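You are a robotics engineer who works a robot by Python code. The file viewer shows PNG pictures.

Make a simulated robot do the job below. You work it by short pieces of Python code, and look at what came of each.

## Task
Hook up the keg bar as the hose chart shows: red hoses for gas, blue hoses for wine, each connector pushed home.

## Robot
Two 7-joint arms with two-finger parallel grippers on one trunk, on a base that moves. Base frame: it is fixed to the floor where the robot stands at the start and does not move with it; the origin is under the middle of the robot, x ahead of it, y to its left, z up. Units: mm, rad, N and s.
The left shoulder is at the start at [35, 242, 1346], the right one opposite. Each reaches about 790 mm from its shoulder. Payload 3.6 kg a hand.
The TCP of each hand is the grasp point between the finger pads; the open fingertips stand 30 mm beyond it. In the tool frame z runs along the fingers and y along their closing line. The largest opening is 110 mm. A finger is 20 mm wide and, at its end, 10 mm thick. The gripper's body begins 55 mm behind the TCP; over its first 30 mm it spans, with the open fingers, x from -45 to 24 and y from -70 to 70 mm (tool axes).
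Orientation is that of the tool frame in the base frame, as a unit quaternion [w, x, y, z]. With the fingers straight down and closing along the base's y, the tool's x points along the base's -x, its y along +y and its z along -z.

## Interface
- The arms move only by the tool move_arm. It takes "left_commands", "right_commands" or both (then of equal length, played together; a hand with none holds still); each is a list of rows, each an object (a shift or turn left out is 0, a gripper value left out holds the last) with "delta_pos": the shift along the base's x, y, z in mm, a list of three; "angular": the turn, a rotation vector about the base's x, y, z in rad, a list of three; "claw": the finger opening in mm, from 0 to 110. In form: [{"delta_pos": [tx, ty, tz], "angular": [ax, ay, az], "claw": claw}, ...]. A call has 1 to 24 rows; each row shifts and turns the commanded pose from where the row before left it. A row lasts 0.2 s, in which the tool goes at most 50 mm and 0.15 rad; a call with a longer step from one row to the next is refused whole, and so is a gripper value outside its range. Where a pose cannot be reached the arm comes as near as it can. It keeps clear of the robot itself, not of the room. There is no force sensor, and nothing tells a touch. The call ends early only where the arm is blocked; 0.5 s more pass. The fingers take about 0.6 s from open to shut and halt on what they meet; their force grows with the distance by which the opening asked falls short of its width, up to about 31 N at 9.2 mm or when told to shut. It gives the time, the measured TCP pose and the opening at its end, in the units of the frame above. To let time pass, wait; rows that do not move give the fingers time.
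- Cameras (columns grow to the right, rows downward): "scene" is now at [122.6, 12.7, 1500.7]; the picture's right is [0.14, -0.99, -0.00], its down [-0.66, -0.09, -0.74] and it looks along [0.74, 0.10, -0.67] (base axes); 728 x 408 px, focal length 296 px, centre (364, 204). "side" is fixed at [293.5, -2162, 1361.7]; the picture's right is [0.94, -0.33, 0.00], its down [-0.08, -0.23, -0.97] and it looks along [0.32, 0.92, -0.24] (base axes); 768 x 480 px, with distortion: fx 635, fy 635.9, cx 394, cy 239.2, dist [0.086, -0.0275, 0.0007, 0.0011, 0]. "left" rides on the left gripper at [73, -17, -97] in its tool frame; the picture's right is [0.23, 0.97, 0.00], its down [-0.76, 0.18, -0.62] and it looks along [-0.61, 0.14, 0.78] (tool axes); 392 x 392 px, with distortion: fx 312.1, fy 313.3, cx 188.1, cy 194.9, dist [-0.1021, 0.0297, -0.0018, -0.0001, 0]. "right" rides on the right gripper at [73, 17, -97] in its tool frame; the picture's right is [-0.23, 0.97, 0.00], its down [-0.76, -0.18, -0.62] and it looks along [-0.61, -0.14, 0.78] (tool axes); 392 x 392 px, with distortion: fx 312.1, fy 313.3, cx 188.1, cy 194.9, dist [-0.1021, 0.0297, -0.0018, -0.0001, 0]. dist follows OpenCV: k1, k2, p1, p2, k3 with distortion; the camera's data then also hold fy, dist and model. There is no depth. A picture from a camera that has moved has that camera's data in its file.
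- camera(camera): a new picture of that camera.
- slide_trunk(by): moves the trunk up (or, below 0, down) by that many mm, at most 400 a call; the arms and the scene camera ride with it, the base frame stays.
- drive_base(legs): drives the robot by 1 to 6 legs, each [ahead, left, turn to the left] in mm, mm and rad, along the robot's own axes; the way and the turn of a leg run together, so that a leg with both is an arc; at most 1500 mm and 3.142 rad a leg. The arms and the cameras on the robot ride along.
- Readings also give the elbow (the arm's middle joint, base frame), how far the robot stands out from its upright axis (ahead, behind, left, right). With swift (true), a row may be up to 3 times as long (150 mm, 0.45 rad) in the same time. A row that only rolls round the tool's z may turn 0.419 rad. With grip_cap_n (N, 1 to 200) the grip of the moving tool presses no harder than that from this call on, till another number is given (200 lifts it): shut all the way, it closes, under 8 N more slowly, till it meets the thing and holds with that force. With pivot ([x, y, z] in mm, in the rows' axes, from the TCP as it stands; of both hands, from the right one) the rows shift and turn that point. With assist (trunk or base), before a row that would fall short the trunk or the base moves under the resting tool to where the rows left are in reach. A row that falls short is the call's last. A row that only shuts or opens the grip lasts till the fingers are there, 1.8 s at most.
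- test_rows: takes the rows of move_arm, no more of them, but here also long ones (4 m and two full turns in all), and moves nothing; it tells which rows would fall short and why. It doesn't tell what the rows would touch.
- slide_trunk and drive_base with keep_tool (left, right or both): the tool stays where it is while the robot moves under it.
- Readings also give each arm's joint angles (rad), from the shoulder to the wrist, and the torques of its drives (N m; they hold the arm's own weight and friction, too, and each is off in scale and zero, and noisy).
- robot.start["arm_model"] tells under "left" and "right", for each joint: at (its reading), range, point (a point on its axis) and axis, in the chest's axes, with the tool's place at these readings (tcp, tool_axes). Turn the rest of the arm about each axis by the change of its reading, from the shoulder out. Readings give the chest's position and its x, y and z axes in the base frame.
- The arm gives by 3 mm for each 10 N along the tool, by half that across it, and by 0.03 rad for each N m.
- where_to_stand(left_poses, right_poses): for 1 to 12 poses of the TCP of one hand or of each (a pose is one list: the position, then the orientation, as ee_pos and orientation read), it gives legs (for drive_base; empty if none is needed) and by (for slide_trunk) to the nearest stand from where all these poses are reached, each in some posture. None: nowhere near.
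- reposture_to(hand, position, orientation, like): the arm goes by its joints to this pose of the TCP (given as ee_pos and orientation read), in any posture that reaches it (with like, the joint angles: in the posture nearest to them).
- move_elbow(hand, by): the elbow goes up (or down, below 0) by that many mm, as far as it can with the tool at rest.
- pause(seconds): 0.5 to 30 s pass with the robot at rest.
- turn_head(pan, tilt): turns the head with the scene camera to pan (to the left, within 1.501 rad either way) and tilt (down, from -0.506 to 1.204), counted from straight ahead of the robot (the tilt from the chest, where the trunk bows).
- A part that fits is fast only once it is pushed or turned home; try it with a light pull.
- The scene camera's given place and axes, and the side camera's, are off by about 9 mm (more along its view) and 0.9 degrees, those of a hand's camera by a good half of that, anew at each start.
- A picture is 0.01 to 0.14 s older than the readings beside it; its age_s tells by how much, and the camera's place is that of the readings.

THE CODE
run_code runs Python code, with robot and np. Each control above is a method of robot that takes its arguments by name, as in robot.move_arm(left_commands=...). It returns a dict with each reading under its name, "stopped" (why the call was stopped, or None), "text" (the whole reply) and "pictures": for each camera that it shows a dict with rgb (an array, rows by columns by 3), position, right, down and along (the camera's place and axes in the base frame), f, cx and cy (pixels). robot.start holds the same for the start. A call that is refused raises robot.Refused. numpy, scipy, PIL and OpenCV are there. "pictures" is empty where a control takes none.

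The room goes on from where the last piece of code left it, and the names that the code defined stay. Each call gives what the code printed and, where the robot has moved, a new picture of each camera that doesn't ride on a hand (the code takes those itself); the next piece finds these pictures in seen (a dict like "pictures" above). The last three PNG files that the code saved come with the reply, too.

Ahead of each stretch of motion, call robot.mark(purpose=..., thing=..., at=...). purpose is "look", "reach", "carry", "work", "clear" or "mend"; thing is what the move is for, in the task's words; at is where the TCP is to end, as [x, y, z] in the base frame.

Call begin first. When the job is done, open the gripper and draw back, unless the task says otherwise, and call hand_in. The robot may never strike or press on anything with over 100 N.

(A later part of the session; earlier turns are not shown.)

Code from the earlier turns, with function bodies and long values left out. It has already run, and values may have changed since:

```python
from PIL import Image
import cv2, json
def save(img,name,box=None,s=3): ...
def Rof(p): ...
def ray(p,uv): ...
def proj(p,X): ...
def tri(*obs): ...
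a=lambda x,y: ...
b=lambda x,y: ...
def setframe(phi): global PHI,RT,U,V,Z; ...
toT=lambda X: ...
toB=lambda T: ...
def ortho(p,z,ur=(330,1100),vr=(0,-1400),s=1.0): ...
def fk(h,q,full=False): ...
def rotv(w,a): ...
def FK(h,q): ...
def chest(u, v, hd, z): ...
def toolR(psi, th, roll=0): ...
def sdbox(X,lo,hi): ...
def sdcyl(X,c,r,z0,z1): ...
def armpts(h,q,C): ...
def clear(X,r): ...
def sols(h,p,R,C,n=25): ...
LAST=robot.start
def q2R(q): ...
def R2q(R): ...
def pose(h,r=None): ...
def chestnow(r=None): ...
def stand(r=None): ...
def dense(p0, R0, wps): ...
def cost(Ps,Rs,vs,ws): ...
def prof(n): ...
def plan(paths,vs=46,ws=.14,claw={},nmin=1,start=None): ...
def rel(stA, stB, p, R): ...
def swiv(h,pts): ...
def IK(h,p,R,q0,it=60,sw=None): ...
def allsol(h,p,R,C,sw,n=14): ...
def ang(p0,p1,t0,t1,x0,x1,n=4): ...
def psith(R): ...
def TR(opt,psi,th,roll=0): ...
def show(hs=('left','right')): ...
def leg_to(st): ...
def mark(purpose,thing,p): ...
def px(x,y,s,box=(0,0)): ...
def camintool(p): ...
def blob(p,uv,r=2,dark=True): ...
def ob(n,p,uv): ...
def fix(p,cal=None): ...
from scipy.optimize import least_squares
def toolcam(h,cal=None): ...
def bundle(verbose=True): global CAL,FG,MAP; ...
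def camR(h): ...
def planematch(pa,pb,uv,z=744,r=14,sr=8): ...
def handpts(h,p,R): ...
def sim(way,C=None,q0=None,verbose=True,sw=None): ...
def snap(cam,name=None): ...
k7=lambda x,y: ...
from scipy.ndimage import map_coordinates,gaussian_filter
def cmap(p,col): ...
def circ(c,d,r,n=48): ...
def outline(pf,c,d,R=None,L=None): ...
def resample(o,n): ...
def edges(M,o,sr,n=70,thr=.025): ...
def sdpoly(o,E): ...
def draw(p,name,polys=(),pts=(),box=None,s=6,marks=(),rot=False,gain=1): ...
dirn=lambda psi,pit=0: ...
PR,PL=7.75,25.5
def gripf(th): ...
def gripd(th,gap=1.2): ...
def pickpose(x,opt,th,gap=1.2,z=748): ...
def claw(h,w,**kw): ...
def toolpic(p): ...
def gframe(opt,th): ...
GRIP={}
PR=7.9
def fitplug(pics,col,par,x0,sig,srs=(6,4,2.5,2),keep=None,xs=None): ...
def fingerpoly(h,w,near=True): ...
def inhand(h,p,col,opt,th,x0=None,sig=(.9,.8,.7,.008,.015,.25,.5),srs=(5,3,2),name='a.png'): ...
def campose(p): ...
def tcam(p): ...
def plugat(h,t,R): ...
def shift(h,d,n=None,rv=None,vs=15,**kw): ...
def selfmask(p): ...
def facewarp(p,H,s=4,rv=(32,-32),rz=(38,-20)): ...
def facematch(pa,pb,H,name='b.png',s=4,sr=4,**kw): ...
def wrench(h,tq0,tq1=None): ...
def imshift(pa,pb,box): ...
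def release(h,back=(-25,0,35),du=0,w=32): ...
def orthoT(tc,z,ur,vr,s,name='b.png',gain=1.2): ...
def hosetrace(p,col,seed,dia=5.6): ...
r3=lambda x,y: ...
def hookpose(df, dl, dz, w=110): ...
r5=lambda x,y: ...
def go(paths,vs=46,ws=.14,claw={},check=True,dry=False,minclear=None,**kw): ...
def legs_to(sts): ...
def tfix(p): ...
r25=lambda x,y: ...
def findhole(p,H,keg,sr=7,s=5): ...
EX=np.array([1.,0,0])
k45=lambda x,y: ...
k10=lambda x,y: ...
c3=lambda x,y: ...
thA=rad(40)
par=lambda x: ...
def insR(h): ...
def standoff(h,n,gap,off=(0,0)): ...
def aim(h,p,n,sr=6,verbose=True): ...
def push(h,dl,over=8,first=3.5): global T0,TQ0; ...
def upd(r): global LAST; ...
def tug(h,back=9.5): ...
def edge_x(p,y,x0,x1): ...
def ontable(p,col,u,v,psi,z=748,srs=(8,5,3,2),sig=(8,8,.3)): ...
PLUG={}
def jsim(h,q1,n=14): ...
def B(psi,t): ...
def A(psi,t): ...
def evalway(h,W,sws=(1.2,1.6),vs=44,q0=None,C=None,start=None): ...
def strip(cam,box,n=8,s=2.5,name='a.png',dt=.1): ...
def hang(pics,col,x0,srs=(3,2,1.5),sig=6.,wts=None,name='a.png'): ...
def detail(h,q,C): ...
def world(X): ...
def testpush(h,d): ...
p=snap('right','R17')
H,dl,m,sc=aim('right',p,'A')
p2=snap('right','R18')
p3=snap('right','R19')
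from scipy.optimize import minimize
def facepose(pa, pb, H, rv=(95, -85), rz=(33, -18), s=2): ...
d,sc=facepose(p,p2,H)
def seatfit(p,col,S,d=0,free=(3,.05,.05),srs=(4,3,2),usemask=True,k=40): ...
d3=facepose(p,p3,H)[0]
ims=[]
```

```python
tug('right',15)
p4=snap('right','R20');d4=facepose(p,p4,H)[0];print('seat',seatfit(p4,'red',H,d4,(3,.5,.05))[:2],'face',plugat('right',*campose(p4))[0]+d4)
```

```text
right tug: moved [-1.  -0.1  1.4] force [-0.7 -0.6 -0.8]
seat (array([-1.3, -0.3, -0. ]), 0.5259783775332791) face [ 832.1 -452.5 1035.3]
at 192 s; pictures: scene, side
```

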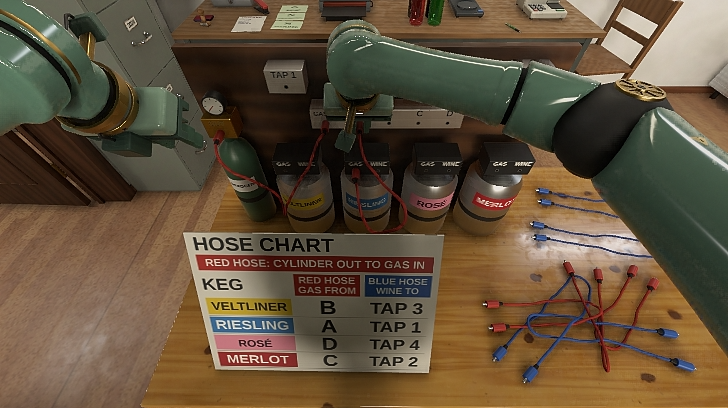

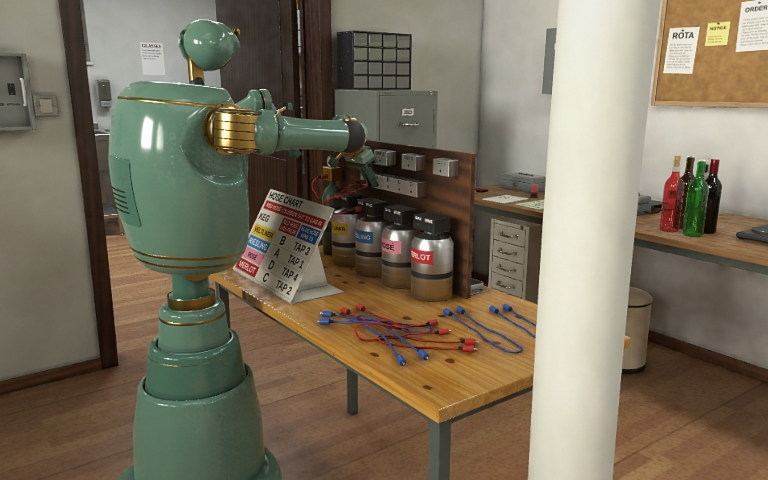

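```python
def Cat(st):
    s0=stand();c,Rc=chestnow();Q=rotv([0,0,1],st[2]-s0[2]);return Q@(c-[s0[0],s0[1],0])+[st[0],st[1],0],Q@Rc
def after(st,W):
    s0=stand();Q=rotv([0,0,1],st[2]-s0[2]);f=lambda p,R:(Q@(np.array(p,float)-[s0[0],s0[1],0])+[st[0],st[1],0],Q@R)
    return {h:f(*(W[h][-1] if h in W else pose(h))) for h in('left','right')}
pR,RR=pose('right');stK=[190,-790,0]
W1={'right':[(pR+[-28,0,45],RR),([720,-560,1150],B(20,20)),([650,-730,1100],B(110,-15))]}
cmd,way=plan(W1);q1=sim(way);q1['left']=np.array(LAST['left_joint angles'])
C1=Cat(stK);S=after(stK,W1)
for h in S: print(h,S[h][0],detail(h,q1[h],C1))
pg,Rg=pickpose(PLUG['P3a'],'A',thA);hv=pg-Rg[:,2]*25+[0,0,28]
W2={'right':[(hv+[-8,5,60],A(-45,36)),(hv,Rg)],'left':[([600,-700,1120],B(-140,0)),([560,-830,1000],B(-90,35))]}
cmd,way=plan(W2,start=S)
for s in(1.0,1.5): q2=sim(way,C=C1,q0=q1,sw={'right':s,'left':s-.3})
S2={h:W2[h][-1] for h in W2}
W3={'right':[(pg,Rg),(pg+[70,-55,25],Rg),(pg+[120,-90,110],A(-35,40)),([730,-1130,1080],A(-15,42)),([690,-1060,1200],A(0,45)),([680,-1030,1300],A(0,50))]}
cmd,way=plan(W3,start=S2)
for s in(1.0,1.5): sim(way,C=C1,q0=q2,sw={'right':s})
```

```text
right rows 17 bad [] clear (22, 'taps', 0) maxdq 0.15 q [1.69, 0.87, -1.49, 1.95, 2.27, -2.31, -0.02] elbow [ 472.4 -923.  1256.9]
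arm-arm 157
left [ 658.  -524.1 1140.4] [('chart', 160, [593.0, -499.0, 1175.0], np.float64(10.0)), ('gusset', 162, [593.0, -499.0, 1175.0], np.float64(10.0)), ('taps', 187, [662.0, -506.0, 1266.0], np.float64(20.0))]
right [  647.8 -1060.   1100. ] [('pillar', 98, [470.0, -1252.0, 1257.0], np.float64(55.0)), ('board', 222, [692.0, -1006.0, 1179.0], np.float64(10.0)), ('taps', 236, [692.0, -1006.0, 1179.0], np.float64(10.0))]
right rows 15 bad [] clear (95, 'table', 15) maxdq 0.69 q [0.37, 0.68, -0.89, 1.87, 0.52, -1.85, -0.92] elbow [  333.5 -1210.4  1006.9]
left rows 15 bad [] clear (51, 'chart', 11) maxdq 0.73 q [0.74, 0.25, -0.88, 2.02, 1.61, -1.92, 0.31] elbow [ 448.2 -494.2 1014.6]
arm-arm 147
right rows 15 bad [] clear (95, 'table', 15) maxdq 0.12 q [0.86, 0.82, -1.55, 1.87, 0.76, -1.82, -0.53] elbow [  410.6 -1239.1  1080.6]
left rows 15 bad [] clear (61, 'gusset', 15) maxdq 0.31 q [1.13, 0.44, -1.3, 2.02, 1.6, -1.4, 0.29] elbow [ 504.  -441.7 1103.9]
arm-arm 147
right rows 17 bad [] clear (53, 'table', 2) maxdq 0.66 q [1.49, 0.79, -0.69, 2.16, 1.96, -2.46, -1.24] elbow [  480.1 -1240.6  1231. ]
arm-arm 147
right rows 17 bad [] clear (53, 'table', 2) maxdq 0.14 q [2.09, 1.01, -1.43, 2.16, 1.81, -1.81, -1.43] elbow [  419.9 -1280.   1331.6]
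arm-arm 147
at 192 s; pictures: none, as the robot has not moved
```

```python
mark('clear','red hose at manifold A',W1['right'][-1][0])
release('right',w=34)
pR,RR=pose('right');W1['right'][0]=(pR+[-28,0,45],RR)
go(W1,vs=44)
pr=snap('right','R21')
mark('reach','red hose (Rose GAS to manifold D), first connector',pg)
upd(robot.drive_base(legs=legs_to([stK])));show()
ps=snap('scene','S23');save(ps['rgb'],'a.png',None,2)
pr=snap('right','R22');draw(pr,'b.png',s=2.5,gain=1.2)
```

```text
right open 33.5 [ 803.8 -455.  1059.4]
right rows 17 bad [] clear (24, 'taps', 0) maxdq 0.15 q [1.69, 0.87, -1.49, 1.95, 2.27, -2.31, -0.03] elbow [ 472.2 -922.9 1257.2]
arm-arm 157
right at [ 648.4 -729.9 1098.6] err [-1.6  0.1 -1.4] rot err [ 0.3  0.  -0. ] w 33.5
t 198.7 stand [190.972, -790.62, -0.001] chest [ 227.  -795.6 1248.5]
left [ 658.6 -528.  1140.6] yaw of y -0.0 tilt 34.8 w 32.1 q [1.22, 1.04, -0.86, 2.27, 1.74, -2.05, -1.43] sw 1.21 elbow [ 418.3 -294.5 1186.8] (159, 'chart')
right [  647.8 -1064.1  1099.4] yaw of y -70.3 tilt 14.7 w 33.5 q [1.59, 0.86, -1.36, 1.95, 2.32, -2.44, 0.06] sw 1.44 elbow [  467.7 -1254.9  1236.5] (94, 'pillar')
at 199 s; pictures: scene, side, a.png, b.png
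```

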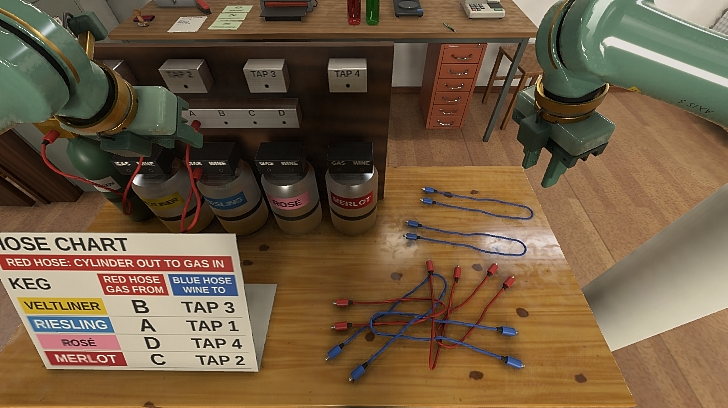

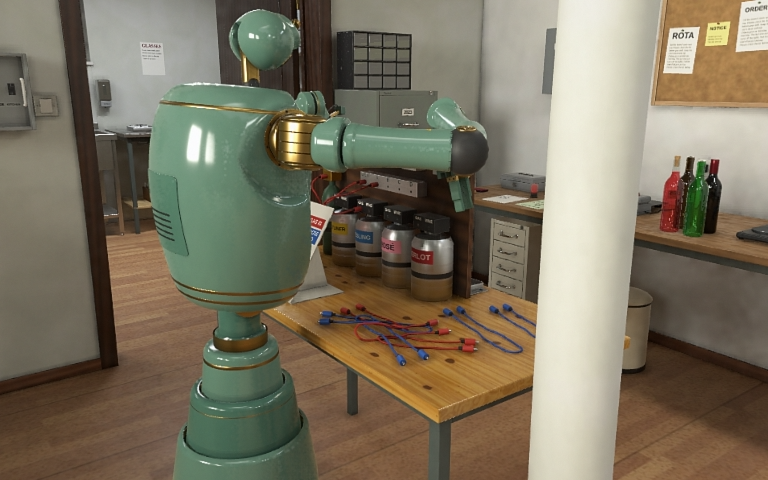

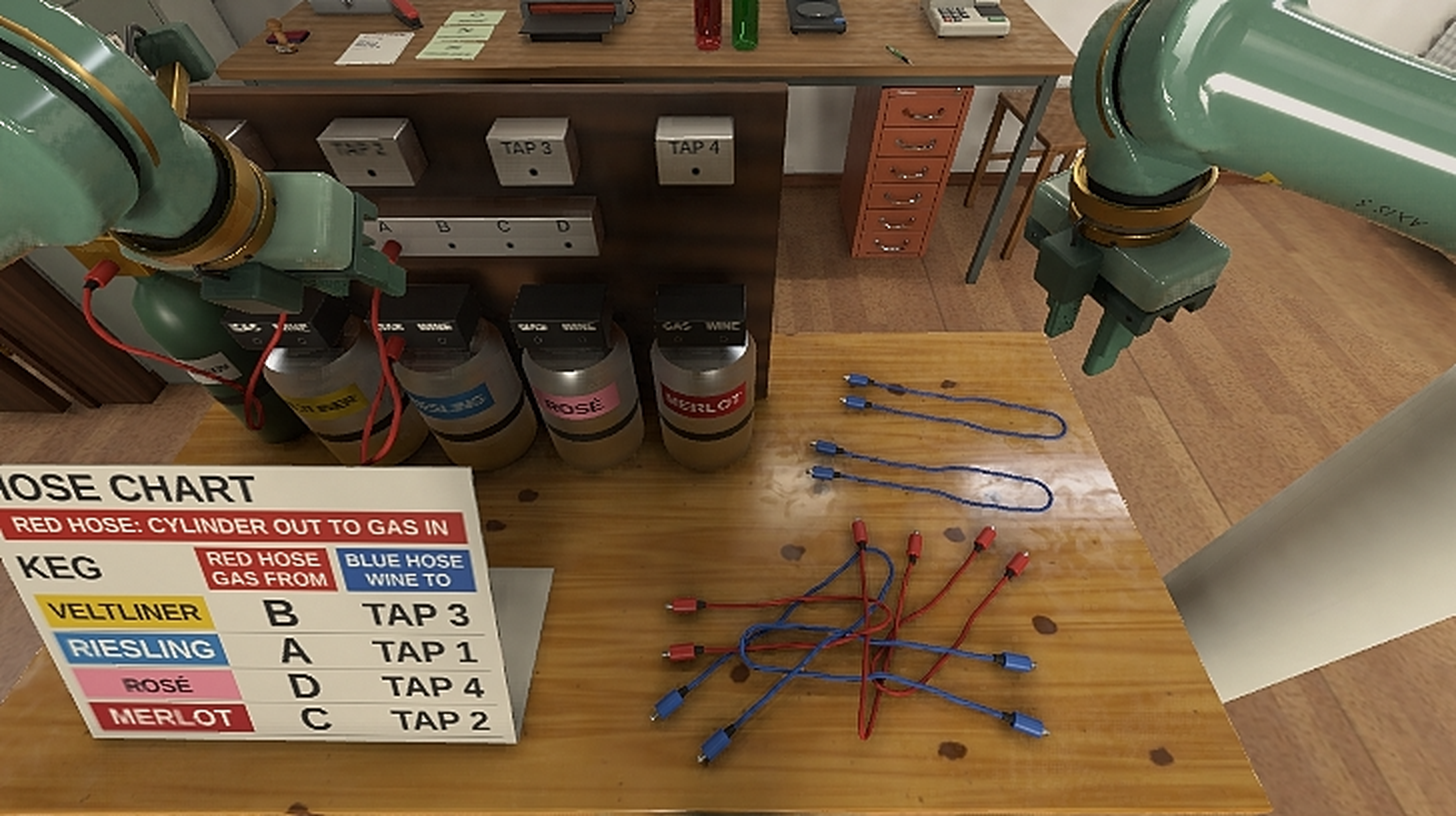

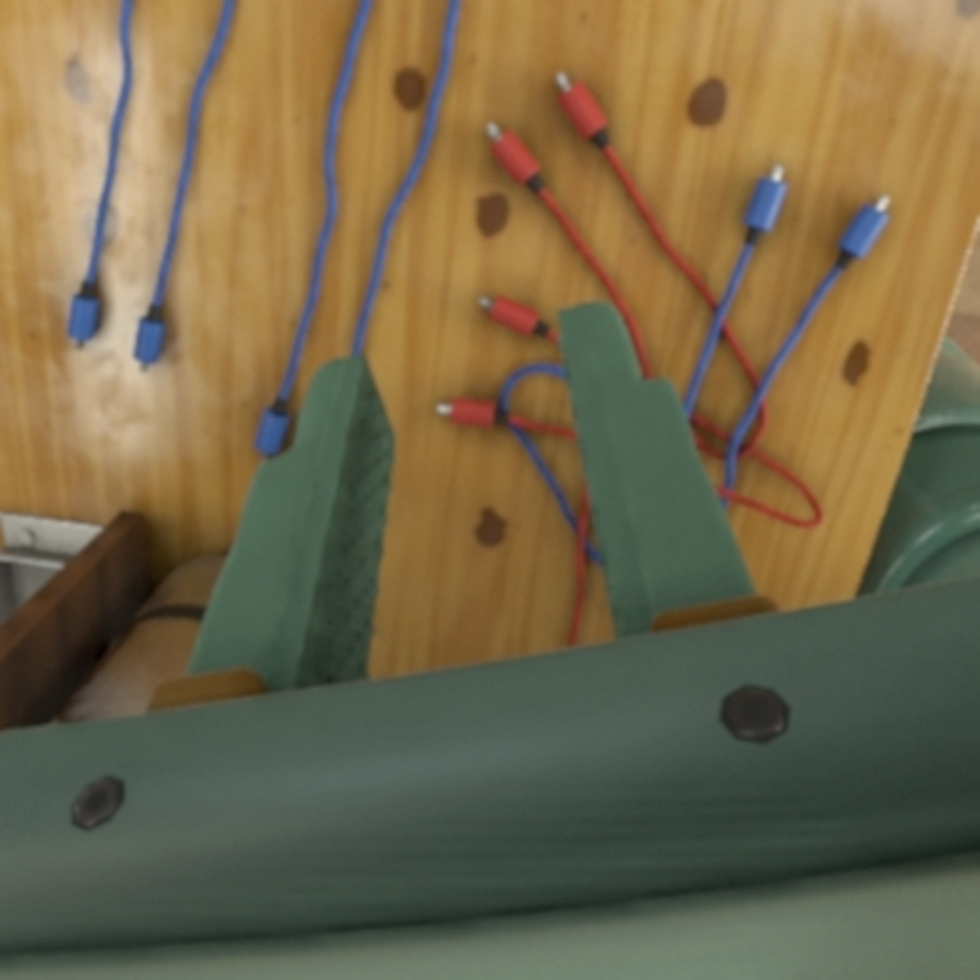

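```python
x,O,E,res=ontable(pr,'red',*PLUG['P3a']);print(x,np.degrees(x[2]),res)
pg,Rg=pickpose(x,'A',thA);hv=pg-Rg[:,2]*22+[0,0,22]
W2={'right':[(hv+[-8,5,60],A(-45,36)),(hv,Rg)],'left':[([600,-700,1120],B(-140,0)),([560,-830,1000],B(-90,35))]}
go(W2,vs=46,claw={'left':38,'right':32});show()
p=snap('right','R23');x,O,E,res=ontable(p,'red',*x);print(x,np.degrees(x[2]),res,len(E))
draw(p,'a.png',[O],[E],None,2.5,gain=1.2)
pl=snap('left','L40');draw(pl,'b.png',s=2.5,gain=1.2)
```

```text
[  648.6 -1106.9    -0.7] -40.97337296526302 0.19413867998134937
right rows 15 bad [] clear (87, 'table', 15) maxdq 0.12 q [0.8, 0.8, -1.48, 1.84, 0.72, -1.81, -0.58] elbow [  402.5 -1239.8  1066. ]
left rows 15 bad [] clear (63, 'gusset', 15) maxdq 0.3 q [1.13, 0.46, -1.3, 2.03, 1.61, -1.4, 0.28] elbow [ 502.5 -442.  1104.4]
arm-arm 154
right at [  623.4 -1084.8   810.1] err [-1.4  1.4  0.6] rot err [-0.  -0.1  0. ] w 31.9
left at [ 558.8 -829.7 1003. ] err [-1.2  0.3  3. ] rot err [-0.2  0.1  0.2] w 38.2
t 202.2 stand [190.968, -790.304, -0.001] chest [ 226.8 -794.2 1248.5]
left [ 558.8 -829.7 1003. ] yaw of y 90.2 tilt -35.2 w 38.2 q [1.12, 0.45, -1.28, 2.04, 1.61, -1.41, 0.29] sw 1.19 elbow [ 499.7 -439.9 1104.7] (63, 'gusset')
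right [  623.4 -1084.8   810.1] yaw of y -41.0 tilt 40.1 w 31.9 q [0.84, 0.8, -1.53, 1.85, 0.74, -1.8, -0.54] sw 1.48 elbow [  405.5 -1241.3  1071.2] (86, 'table')
[  650.5 -1107.1    -0.7] -42.545495144189346 0.17500525872264805 70
at 202 s; pictures: scene, side, a.png, b.png
```

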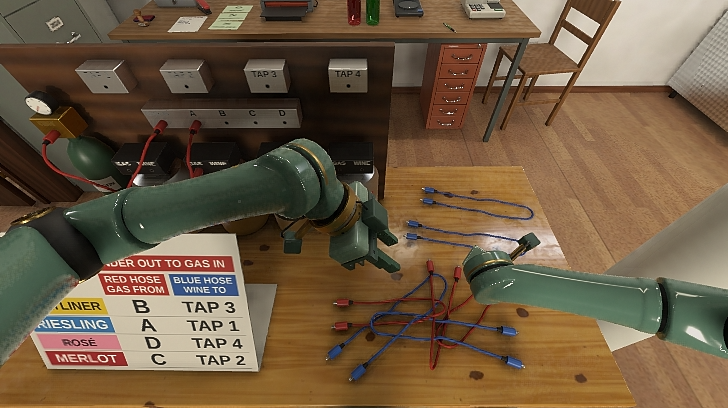

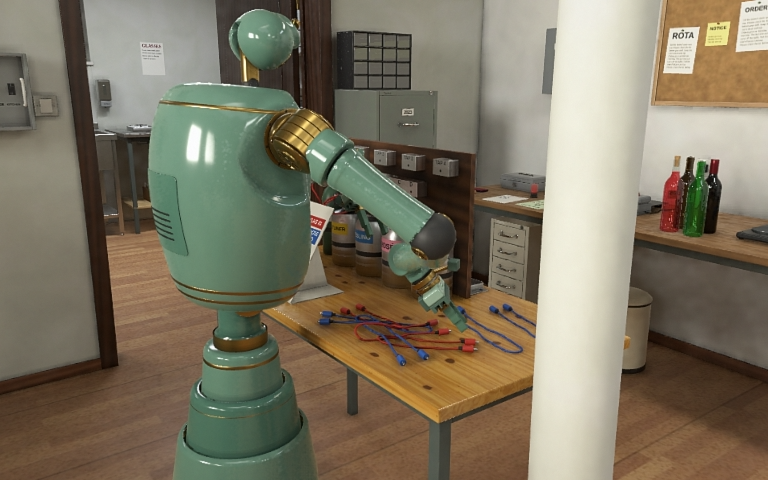

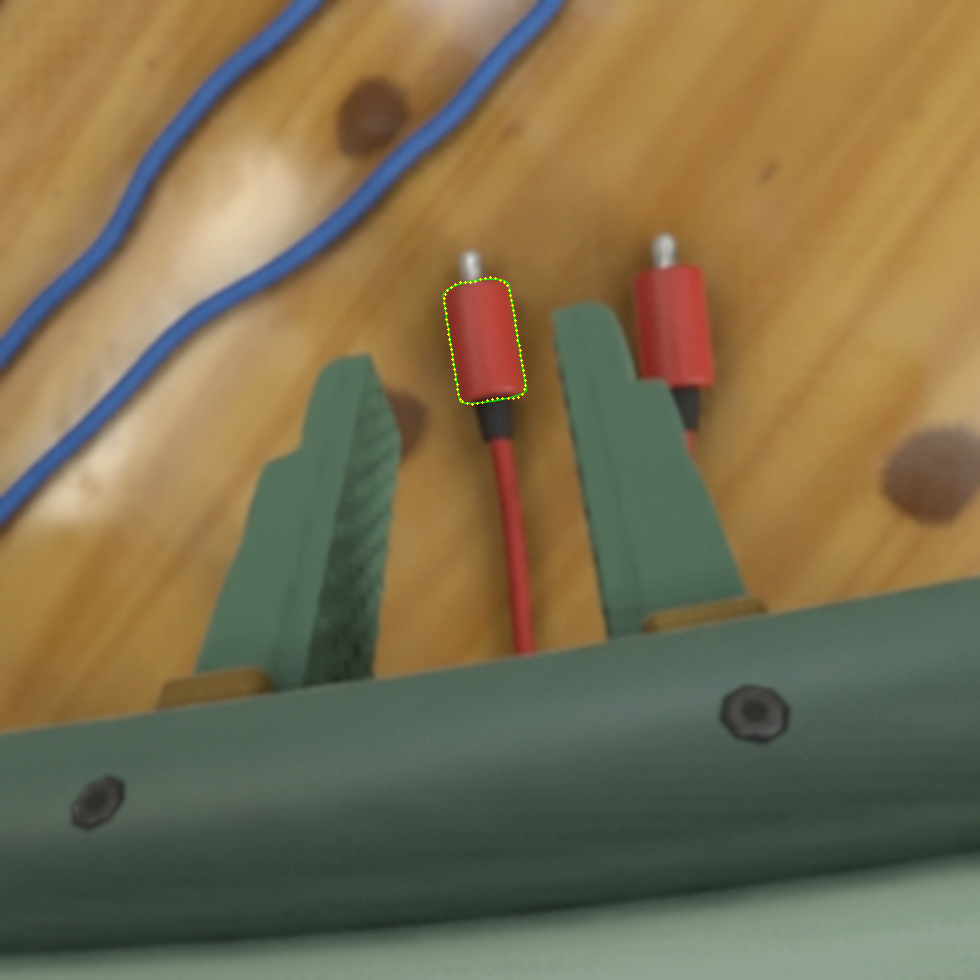

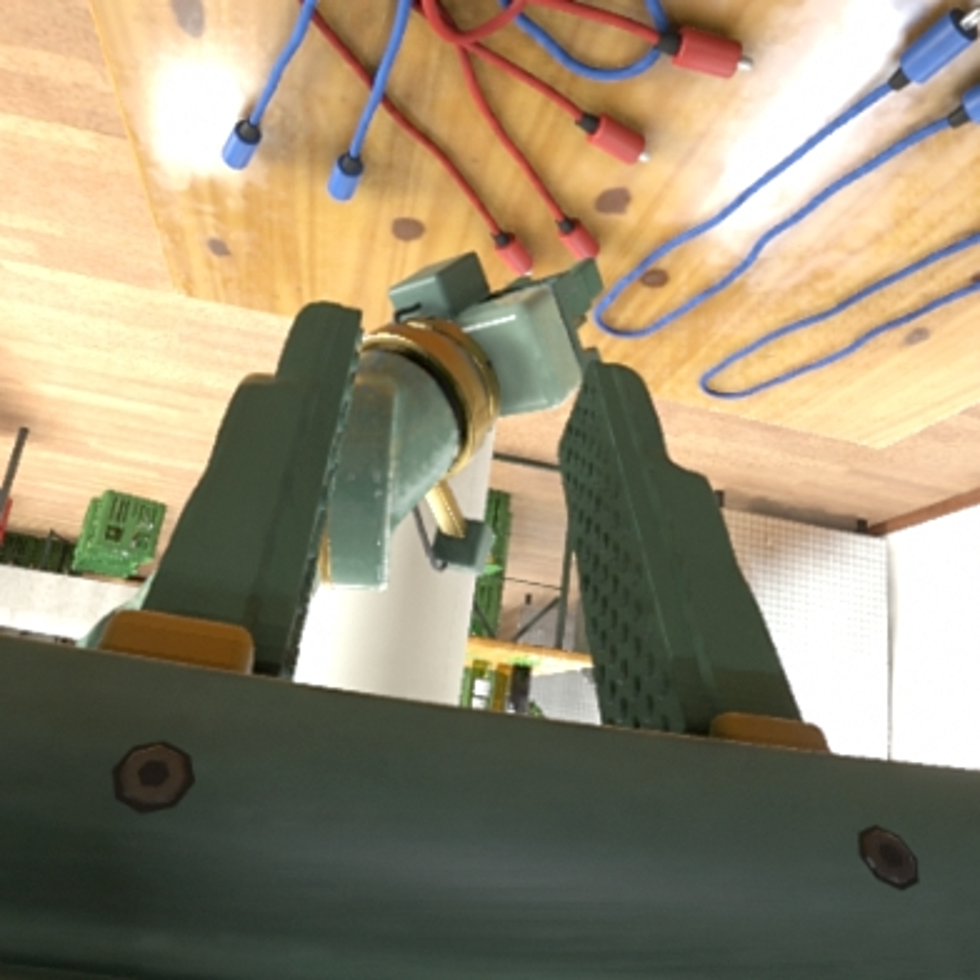

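```python
def pick(h,x,opt,t,col,nm,back=1.):
    pg,Rg=pickpose(x,opt,t);pg=pg-dirn(x[2])*back
    go({h:[(pg,Rg)]},vs=20);claw(h,0)
    p=snap(h,nm);tt,RR=campose(p);pr=gframe(opt,t).T@(RR.T@(np.array([x[0],x[1],748])-tt));pr[1]=0
    inhand(h,p,col,opt,t,x0=pr);return p
p=pick('right',x,'A',thA,'red','R24');show(('right',))
```

```text
right rows 3 bad [] clear (48, 'table', 3) maxdq 0.06 q [0.79, 0.74, -1.51, 1.66, 0.65, -1.66, -0.6] elbow [  407.7 -1224.1  1055.7]
arm-arm 154
right at [  638.2 -1095.5   770. ] err [ 1.2 -0.8 -0.6] rot err [-0.2 -0.2  0.1] w 31.9
right width 14.3
right in hand f,l,up [ 15.4  -0.2 -21.8] prior [ 16.7   0.  -21.8] yaw,pitch [ 0.2 -0.2] R,L [ 7.9 26. ] res 0.32 40
t 203.8 stand [191.063, -790.335, -0.001] chest [ 226.7 -794.2 1248.5]
right [  638.4 -1095.7   770.5] yaw of y -42.3 tilt 40.0 w 14.3 q [0.82, 0.74, -1.56, 1.66, 0.65, -1.65, -0.59] sw 1.51 elbow [  416.7 -1224.5  1060.6] (46, 'table')
at 204 s; pictures: scene, side, a.png
```

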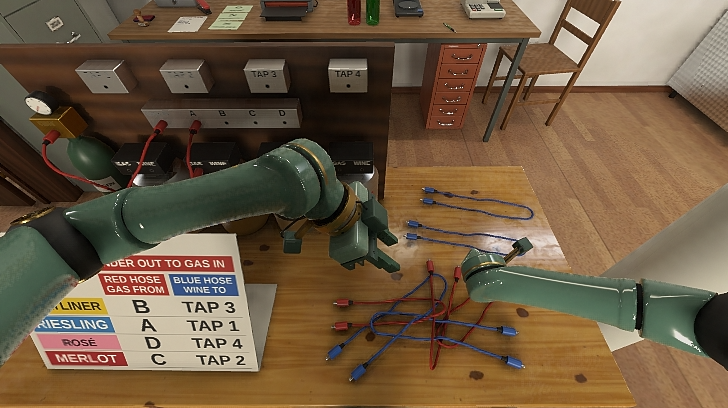

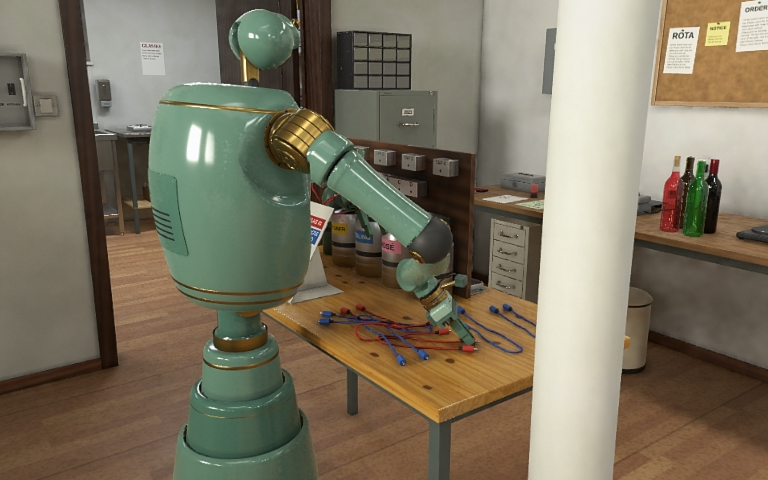

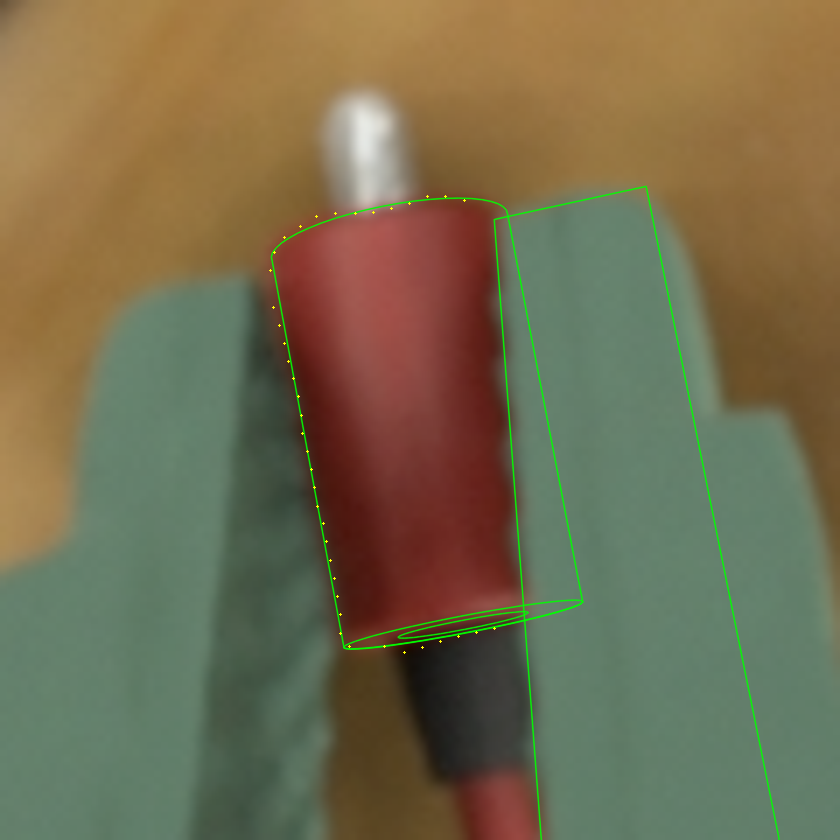

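```python
pg,Rg=pose('right')
mark('carry','red hose (Rose GAS to manifold D), out of the pile',[680,-1030,1300])
go({'right':[(pg+[18,-16,22],Rg),(pg+[75,-58,42],Rg),(pg+[135,-95,130],A(-35,40))]},vs=24)
ps=snap('scene','S24');orthoT(tfix(ps),745,(360,950),(-650,-1320),1.5,'a.png');pl=snap('left','L41');draw(pl,'b.png',s=2.5,gain=1.2)
```

```text
right rows 11 bad [] clear (48, 'table', 0) maxdq 0.07 q [1.11, 0.88, -1.39, 1.5, 0.89, -1.35, -1.26] elbow [  434.7 -1259.   1134.1]
arm-arm 184
right at [  773.5 -1191.    899.4] err [ 0.1 -0.3 -1.1] rot err [-0.1 -0.1 -0. ] w 14.3
at 207 s; pictures: scene, side, a.png, b.png
```

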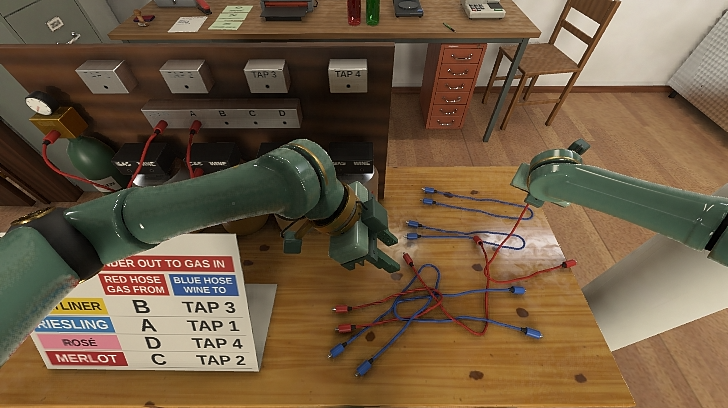

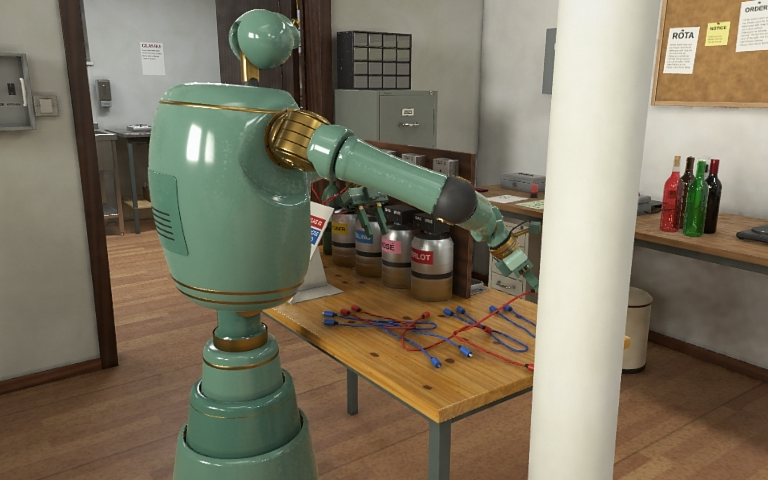

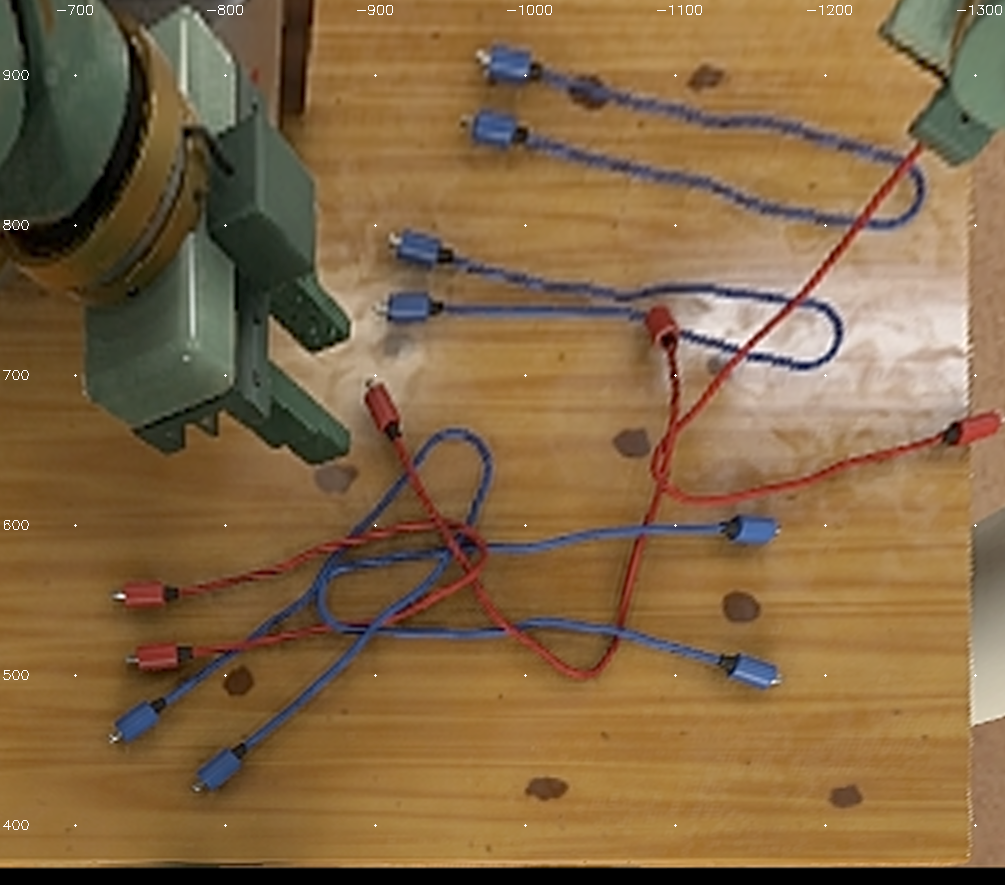

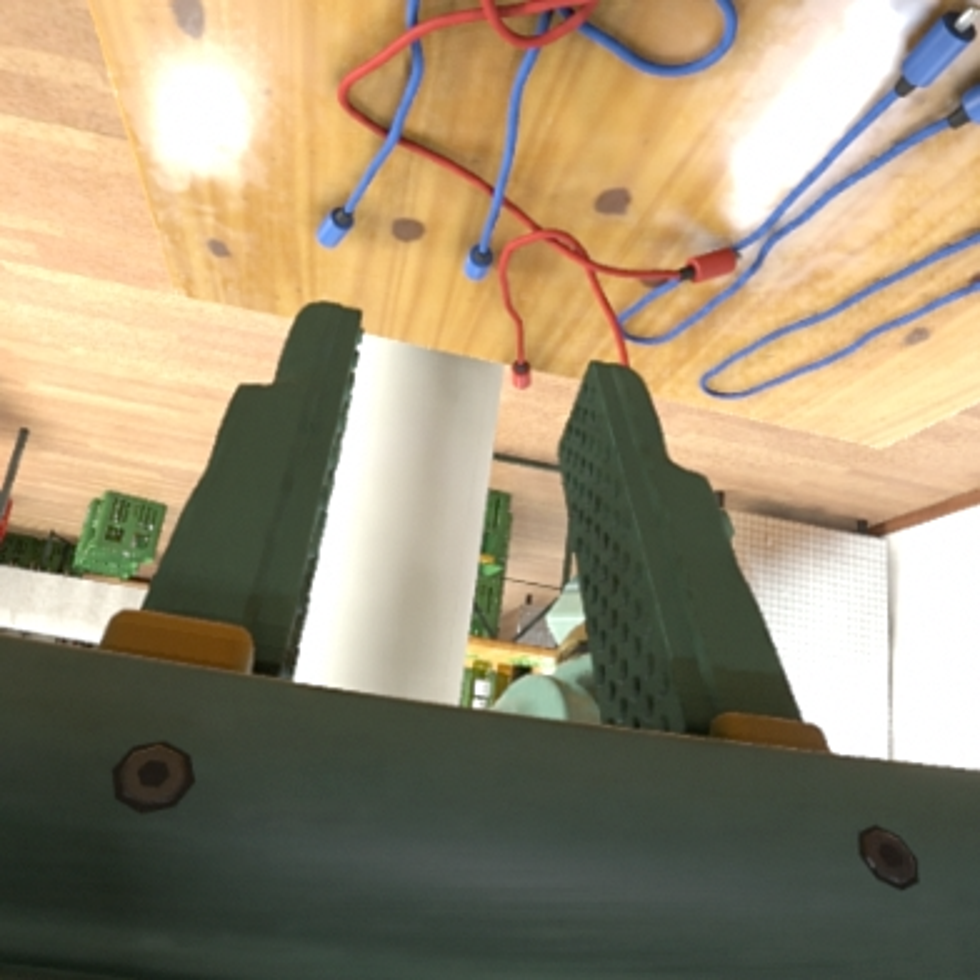

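```python
go({'right':[([815,-1165,950],A(-25,40)),([840,-1125,1040],A(-12,40))]},vs=22)
ps=snap('scene','S25');save(ps['rgb'],'a.png',(330,120,630,408),3.4);pl=snap('left','L42');draw(pl,'b.png',s=2.5,gain=1.2)
pd=snap('side');save(pd['rgb'],'c.png',(300,200,560,420),4)
```

```text
right rows 9 bad [] clear (99, 'pillar', 7) maxdq 0.08 q [1.54, 0.84, -1.57, 1.48, 1.24, -1.23, -1.75] elbow [  474.2 -1248.5  1217.5]
arm-arm 251
right at [  838.4 -1123.6  1038.8] err [-1.6  1.4 -1.2] rot err [-0.3  0.3 -0.4] w 14.3
at 210 s; pictures: scene, side, a.png, b.png, c.png
```

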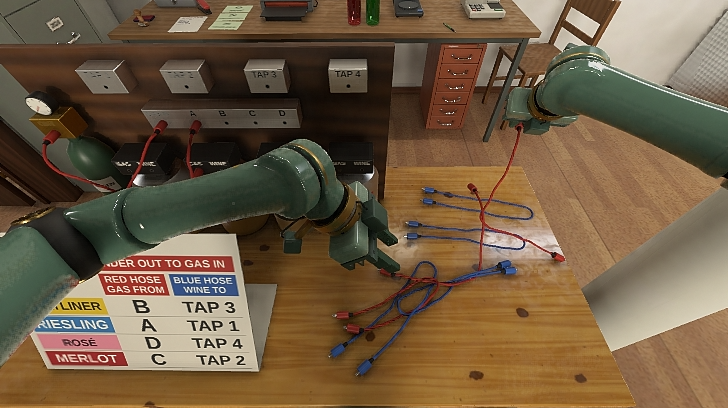

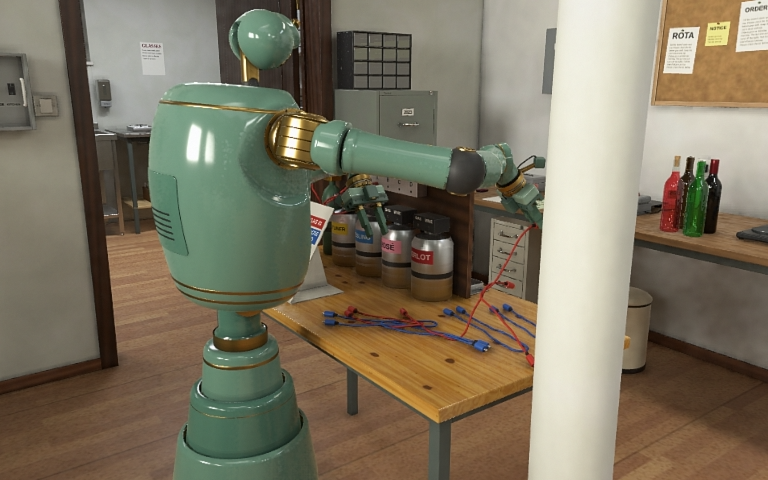

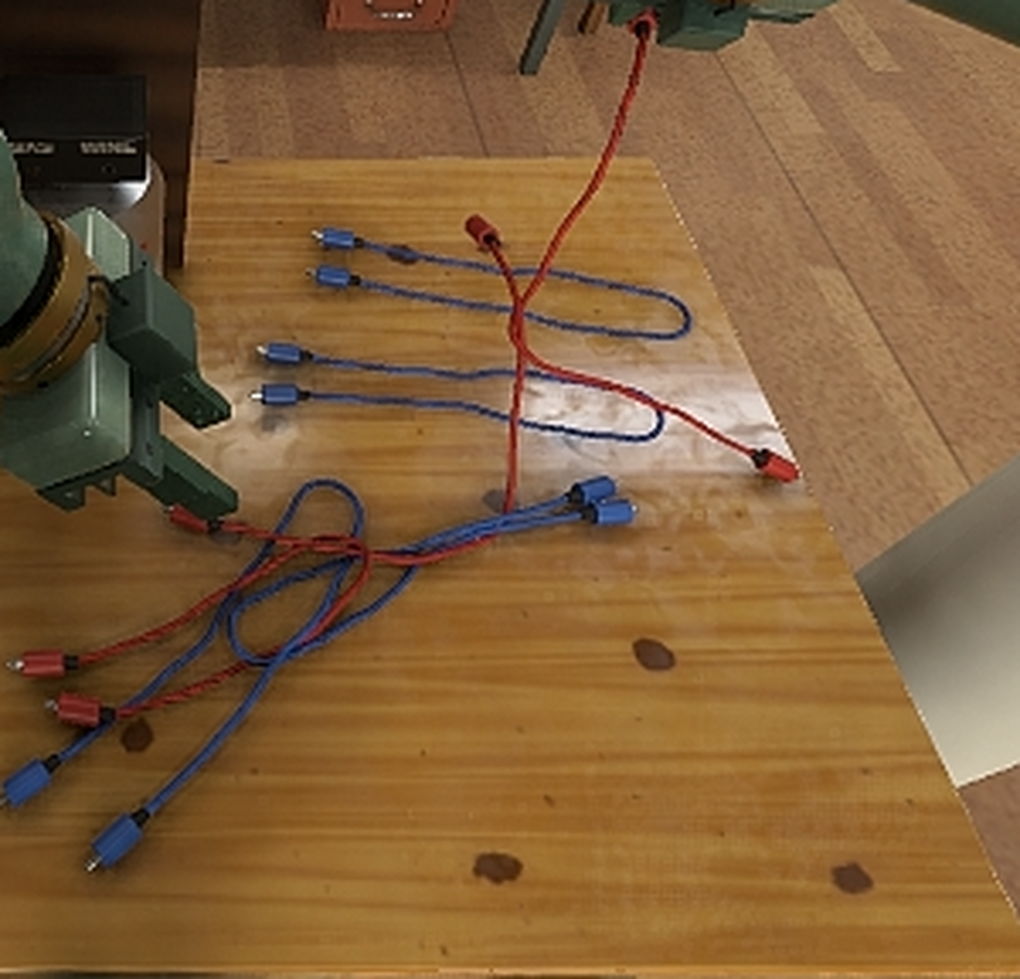

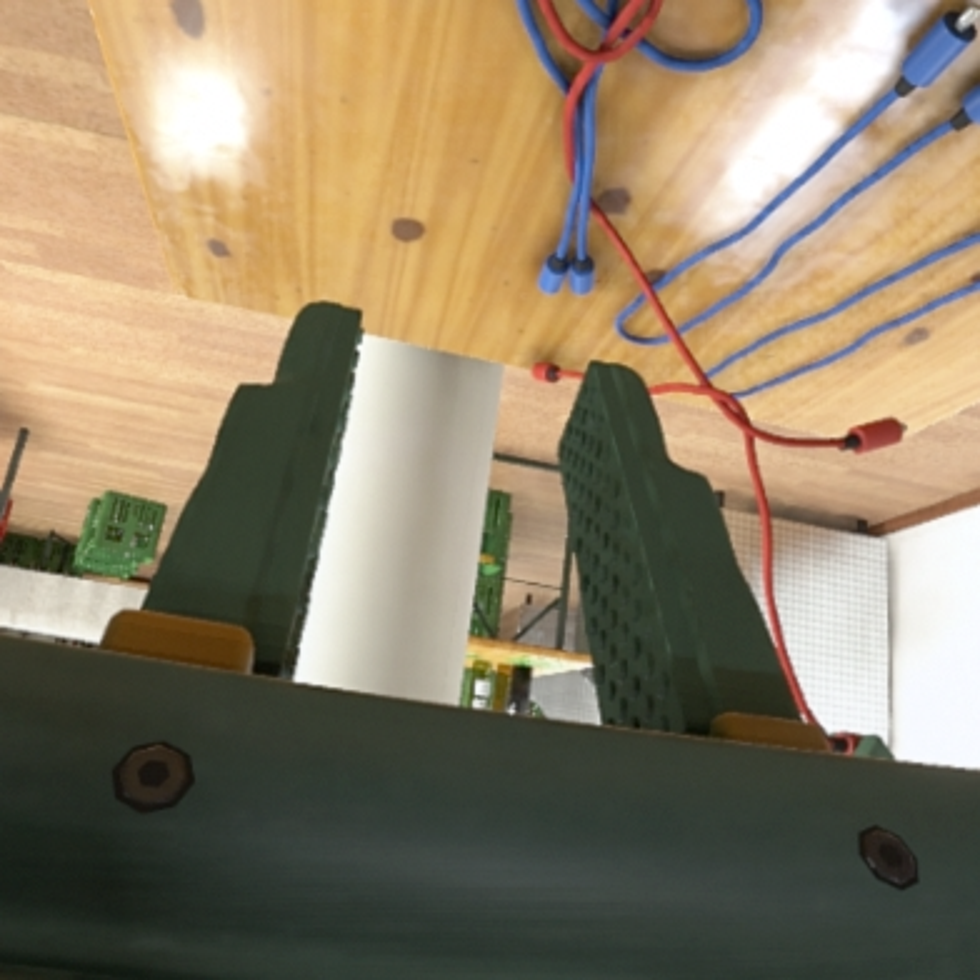

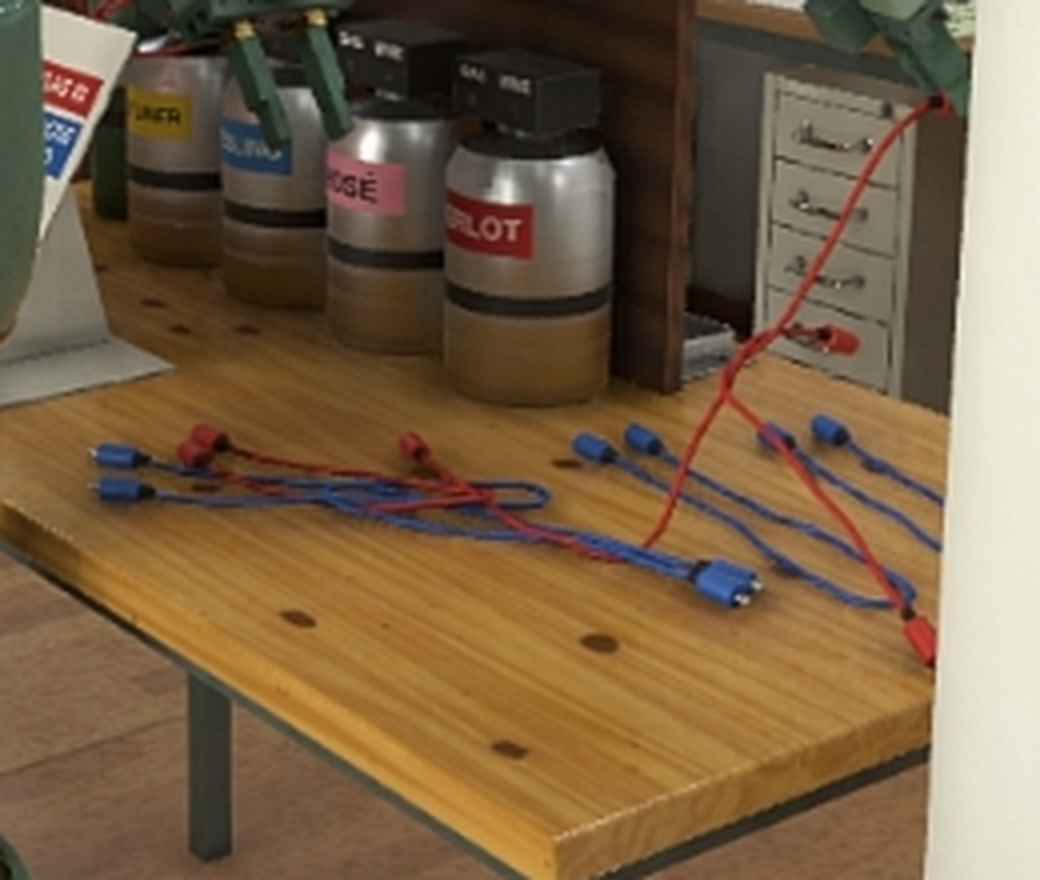

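```python
def curvetri(pa,A_,pb,B_):
    # points A_ of a curve in picture a, matched to the polyline B_ in picture b
    ta,tb=tfix(pa),tfix(pb);B_=np.array(B_,float);out=[]
    for uv in A_:
        o,v=ray(ta,uv);t=np.arange(60,2200,.5);X=o+t[:,None]*v;m=proj(tb,X)
        d=np.full(len(t),1e9)
        for a_,b_ in zip(B_[:-1],B_[1:]):
            e=b_-a_;s=np.clip((m-a_)@e/(e@e),0,1);d=np.minimum(d,np.linalg.norm(m-a_-s[:,None]*e,axis=1))
        d[(X-tb['position'])@tb['along']<30]=1e9;i=d.argmin();out.append(X[i]);print(X[i],'px %.1f'%d[i])
    return np.array(out)
Lp=[px(*q,2.5) for q in((600,213),(640,275),(672,332),(703,378))]
Sp=[px(*q,3.4,(330,120)) for q in((506,520),(512,470),(517,410),(520,360),(521,320))]
Dp=[px(*q,4,(300,200)) for q in((645,550),(668,515),(688,465),(712,420),(727,390),(738,365))]
c1=curvetri(pl,Lp,ps,Sp);c2=curvetri(pl,Lp,pd,Dp)
print('P2b plug',tri((tfix(pl),px(878,433,2.5)),(tfix(ps),px(481,231,3.4,(330,120))),(tfix(pd),px(838,338,4,(300,200)))))
print('P3b plug',tri((tfix(pl),px(545,372,2.5)),(tfix(ps),px(778,467,3.4,(330,120)))))
print('P3b hose',curvetri(pl,[px(660,389,2.5),px(700,388,2.5),px(735,405,2.5)],ps,[px(*q,3.4,(330,120)) for q in((700,425),(620,387),(545,368),(522,352),(514,325),(525,298))]))
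```

```text
[  650.6 -1073.3   751.2] px 0.0
[  677.2 -1074.2   784.2] px 0.0
[  697.  -1072.2   816.1] px 0.0
[  715.9 -1071.1   839.8] px 0.0
[  650.6 -1073.3   751.2] px 0.0
[  676.8 -1073.1   785. ] px 0.0
[  697.4 -1073.    815.6] px 0.1
[  716.1 -1071.5   839.6] px 0.0
P2b plug (array([  820.8, -1065.3,   851.5]), array([0.5, 1.1, 1.5]))
P3b plug (array([  678.8, -1275.2,   752. ]), array([0.5, 0.5]))
[  702.4 -1096.4   838.6] px 0.0
[  713.7 -1069.8   846.8] px 0.0
[  733.7 -1068.2   852.7] px 0.0
P3b hose [[  702.4 -1096.4   838.6]
 [  713.7 -1069.8   846.8]
 [  733.7 -1068.2   852.7]]
at 210 s; pictures: none, as the robot has not moved
```

```python
Rm=B(-68,38);Pm=np.array([683,-1073.3,794.]);tm=Pm-Rm[:,2]*15
mark('mend','hold back the red hose that is hooked in',tm)
go({'left':[(tm-Rm[:,2]*110+[0,0,10],Rm),(tm-Rm[:,2]*40,Rm)]},vs=42);show()
pl=snap('left','L43');draw(pl,'a.png',marks=list(proj(tfix(pl),np.r_[c1,[Pm]])),s=2.5,gain=1.2)
```

```text
left rows 9 bad [9] clear (37, 'gusset', 4) maxdq 0.31 q [1.15, -0.38, -1.83, 0.55, 1.55, -0.62, 0.06] elbow [ 484.4 -695.3 1101.6]
arm-arm 155
left hand would fall short: row 9 (row 9: joint 2 at its end (1 is at the shoulder); short by 9.0 mm and 0.0 rad; the last pose is in reach with the trunk moved by -100.0 mm; with assist the robot looks for a place from which the rows are in reach)
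Traceback (most recent call last):
  File "code120", line 3, in <module>
    go({'left':[(tm-Rm[:,2]*110+[0,0,10],Rm),(tm-Rm[:,2]*40,Rm)]},vs=42);show()
    ~~^^^^^^^^^^^^^^^^^^^^^^^^^^^^^^^^^^^^^^^^^^^^^^^^^^^^^^^^^^^^^^^^^^
  File "code50", line 8, in go
    if 'every row is in reach' not in tx or 'short' in tx: print(tx);raise RuntimeError('not in reach')
                                                                     ^^^^^^^^^^^^^^^^^^^^^^^^^^^^^^^^^^
RuntimeError: not in reach
at 210 s; pictures: scene, side
```

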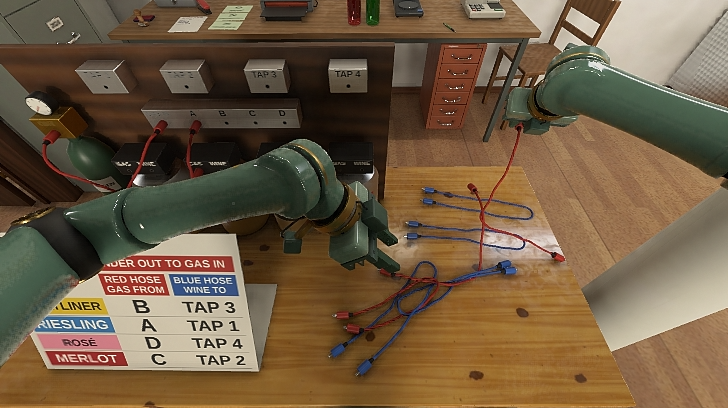

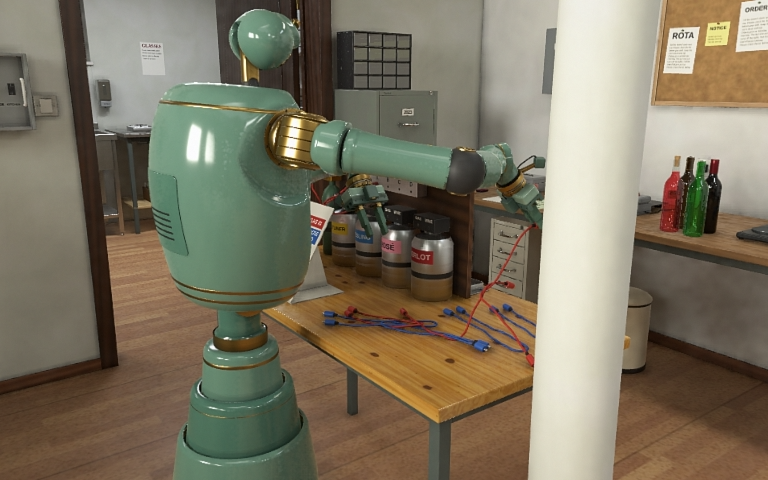

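```python
mark('carry','red hose (Rose GAS to manifold D), out of the pile',[790,-1090,1170])
go({'right':[([825,-1110,1110],A(-6,42)),([790,-1090,1180],A(0,44))]},vs=22)
def looks(n):
    global ps,pl,pd
    ps=snap('scene','S'+n);save(ps['rgb'],'a.png',(300,40,630,408),2.8);pl=snap('left','L'+n);draw(pl,'b.png',s=2.5,gain=1.2)
    pd=snap('side','D'+n);save(pd['rgb'],'c.png',(300,150,560,420),3.6)
looks('44')
```

```text
right rows 8 bad [] clear (92, 'pillar', 5) maxdq 0.05 q [1.72, 0.97, -1.42, 1.79, 1.49, -1.46, -1.85] elbow [  444.4 -1277.9  1262.5]
arm-arm 268
right at [  791.5 -1092.   1179.2] err [ 1.5 -2.  -0.8] rot err [ 0.1 -0.   0.1] w 14.3
at 214 s; pictures: scene, side, a.png, b.png, c.png
```

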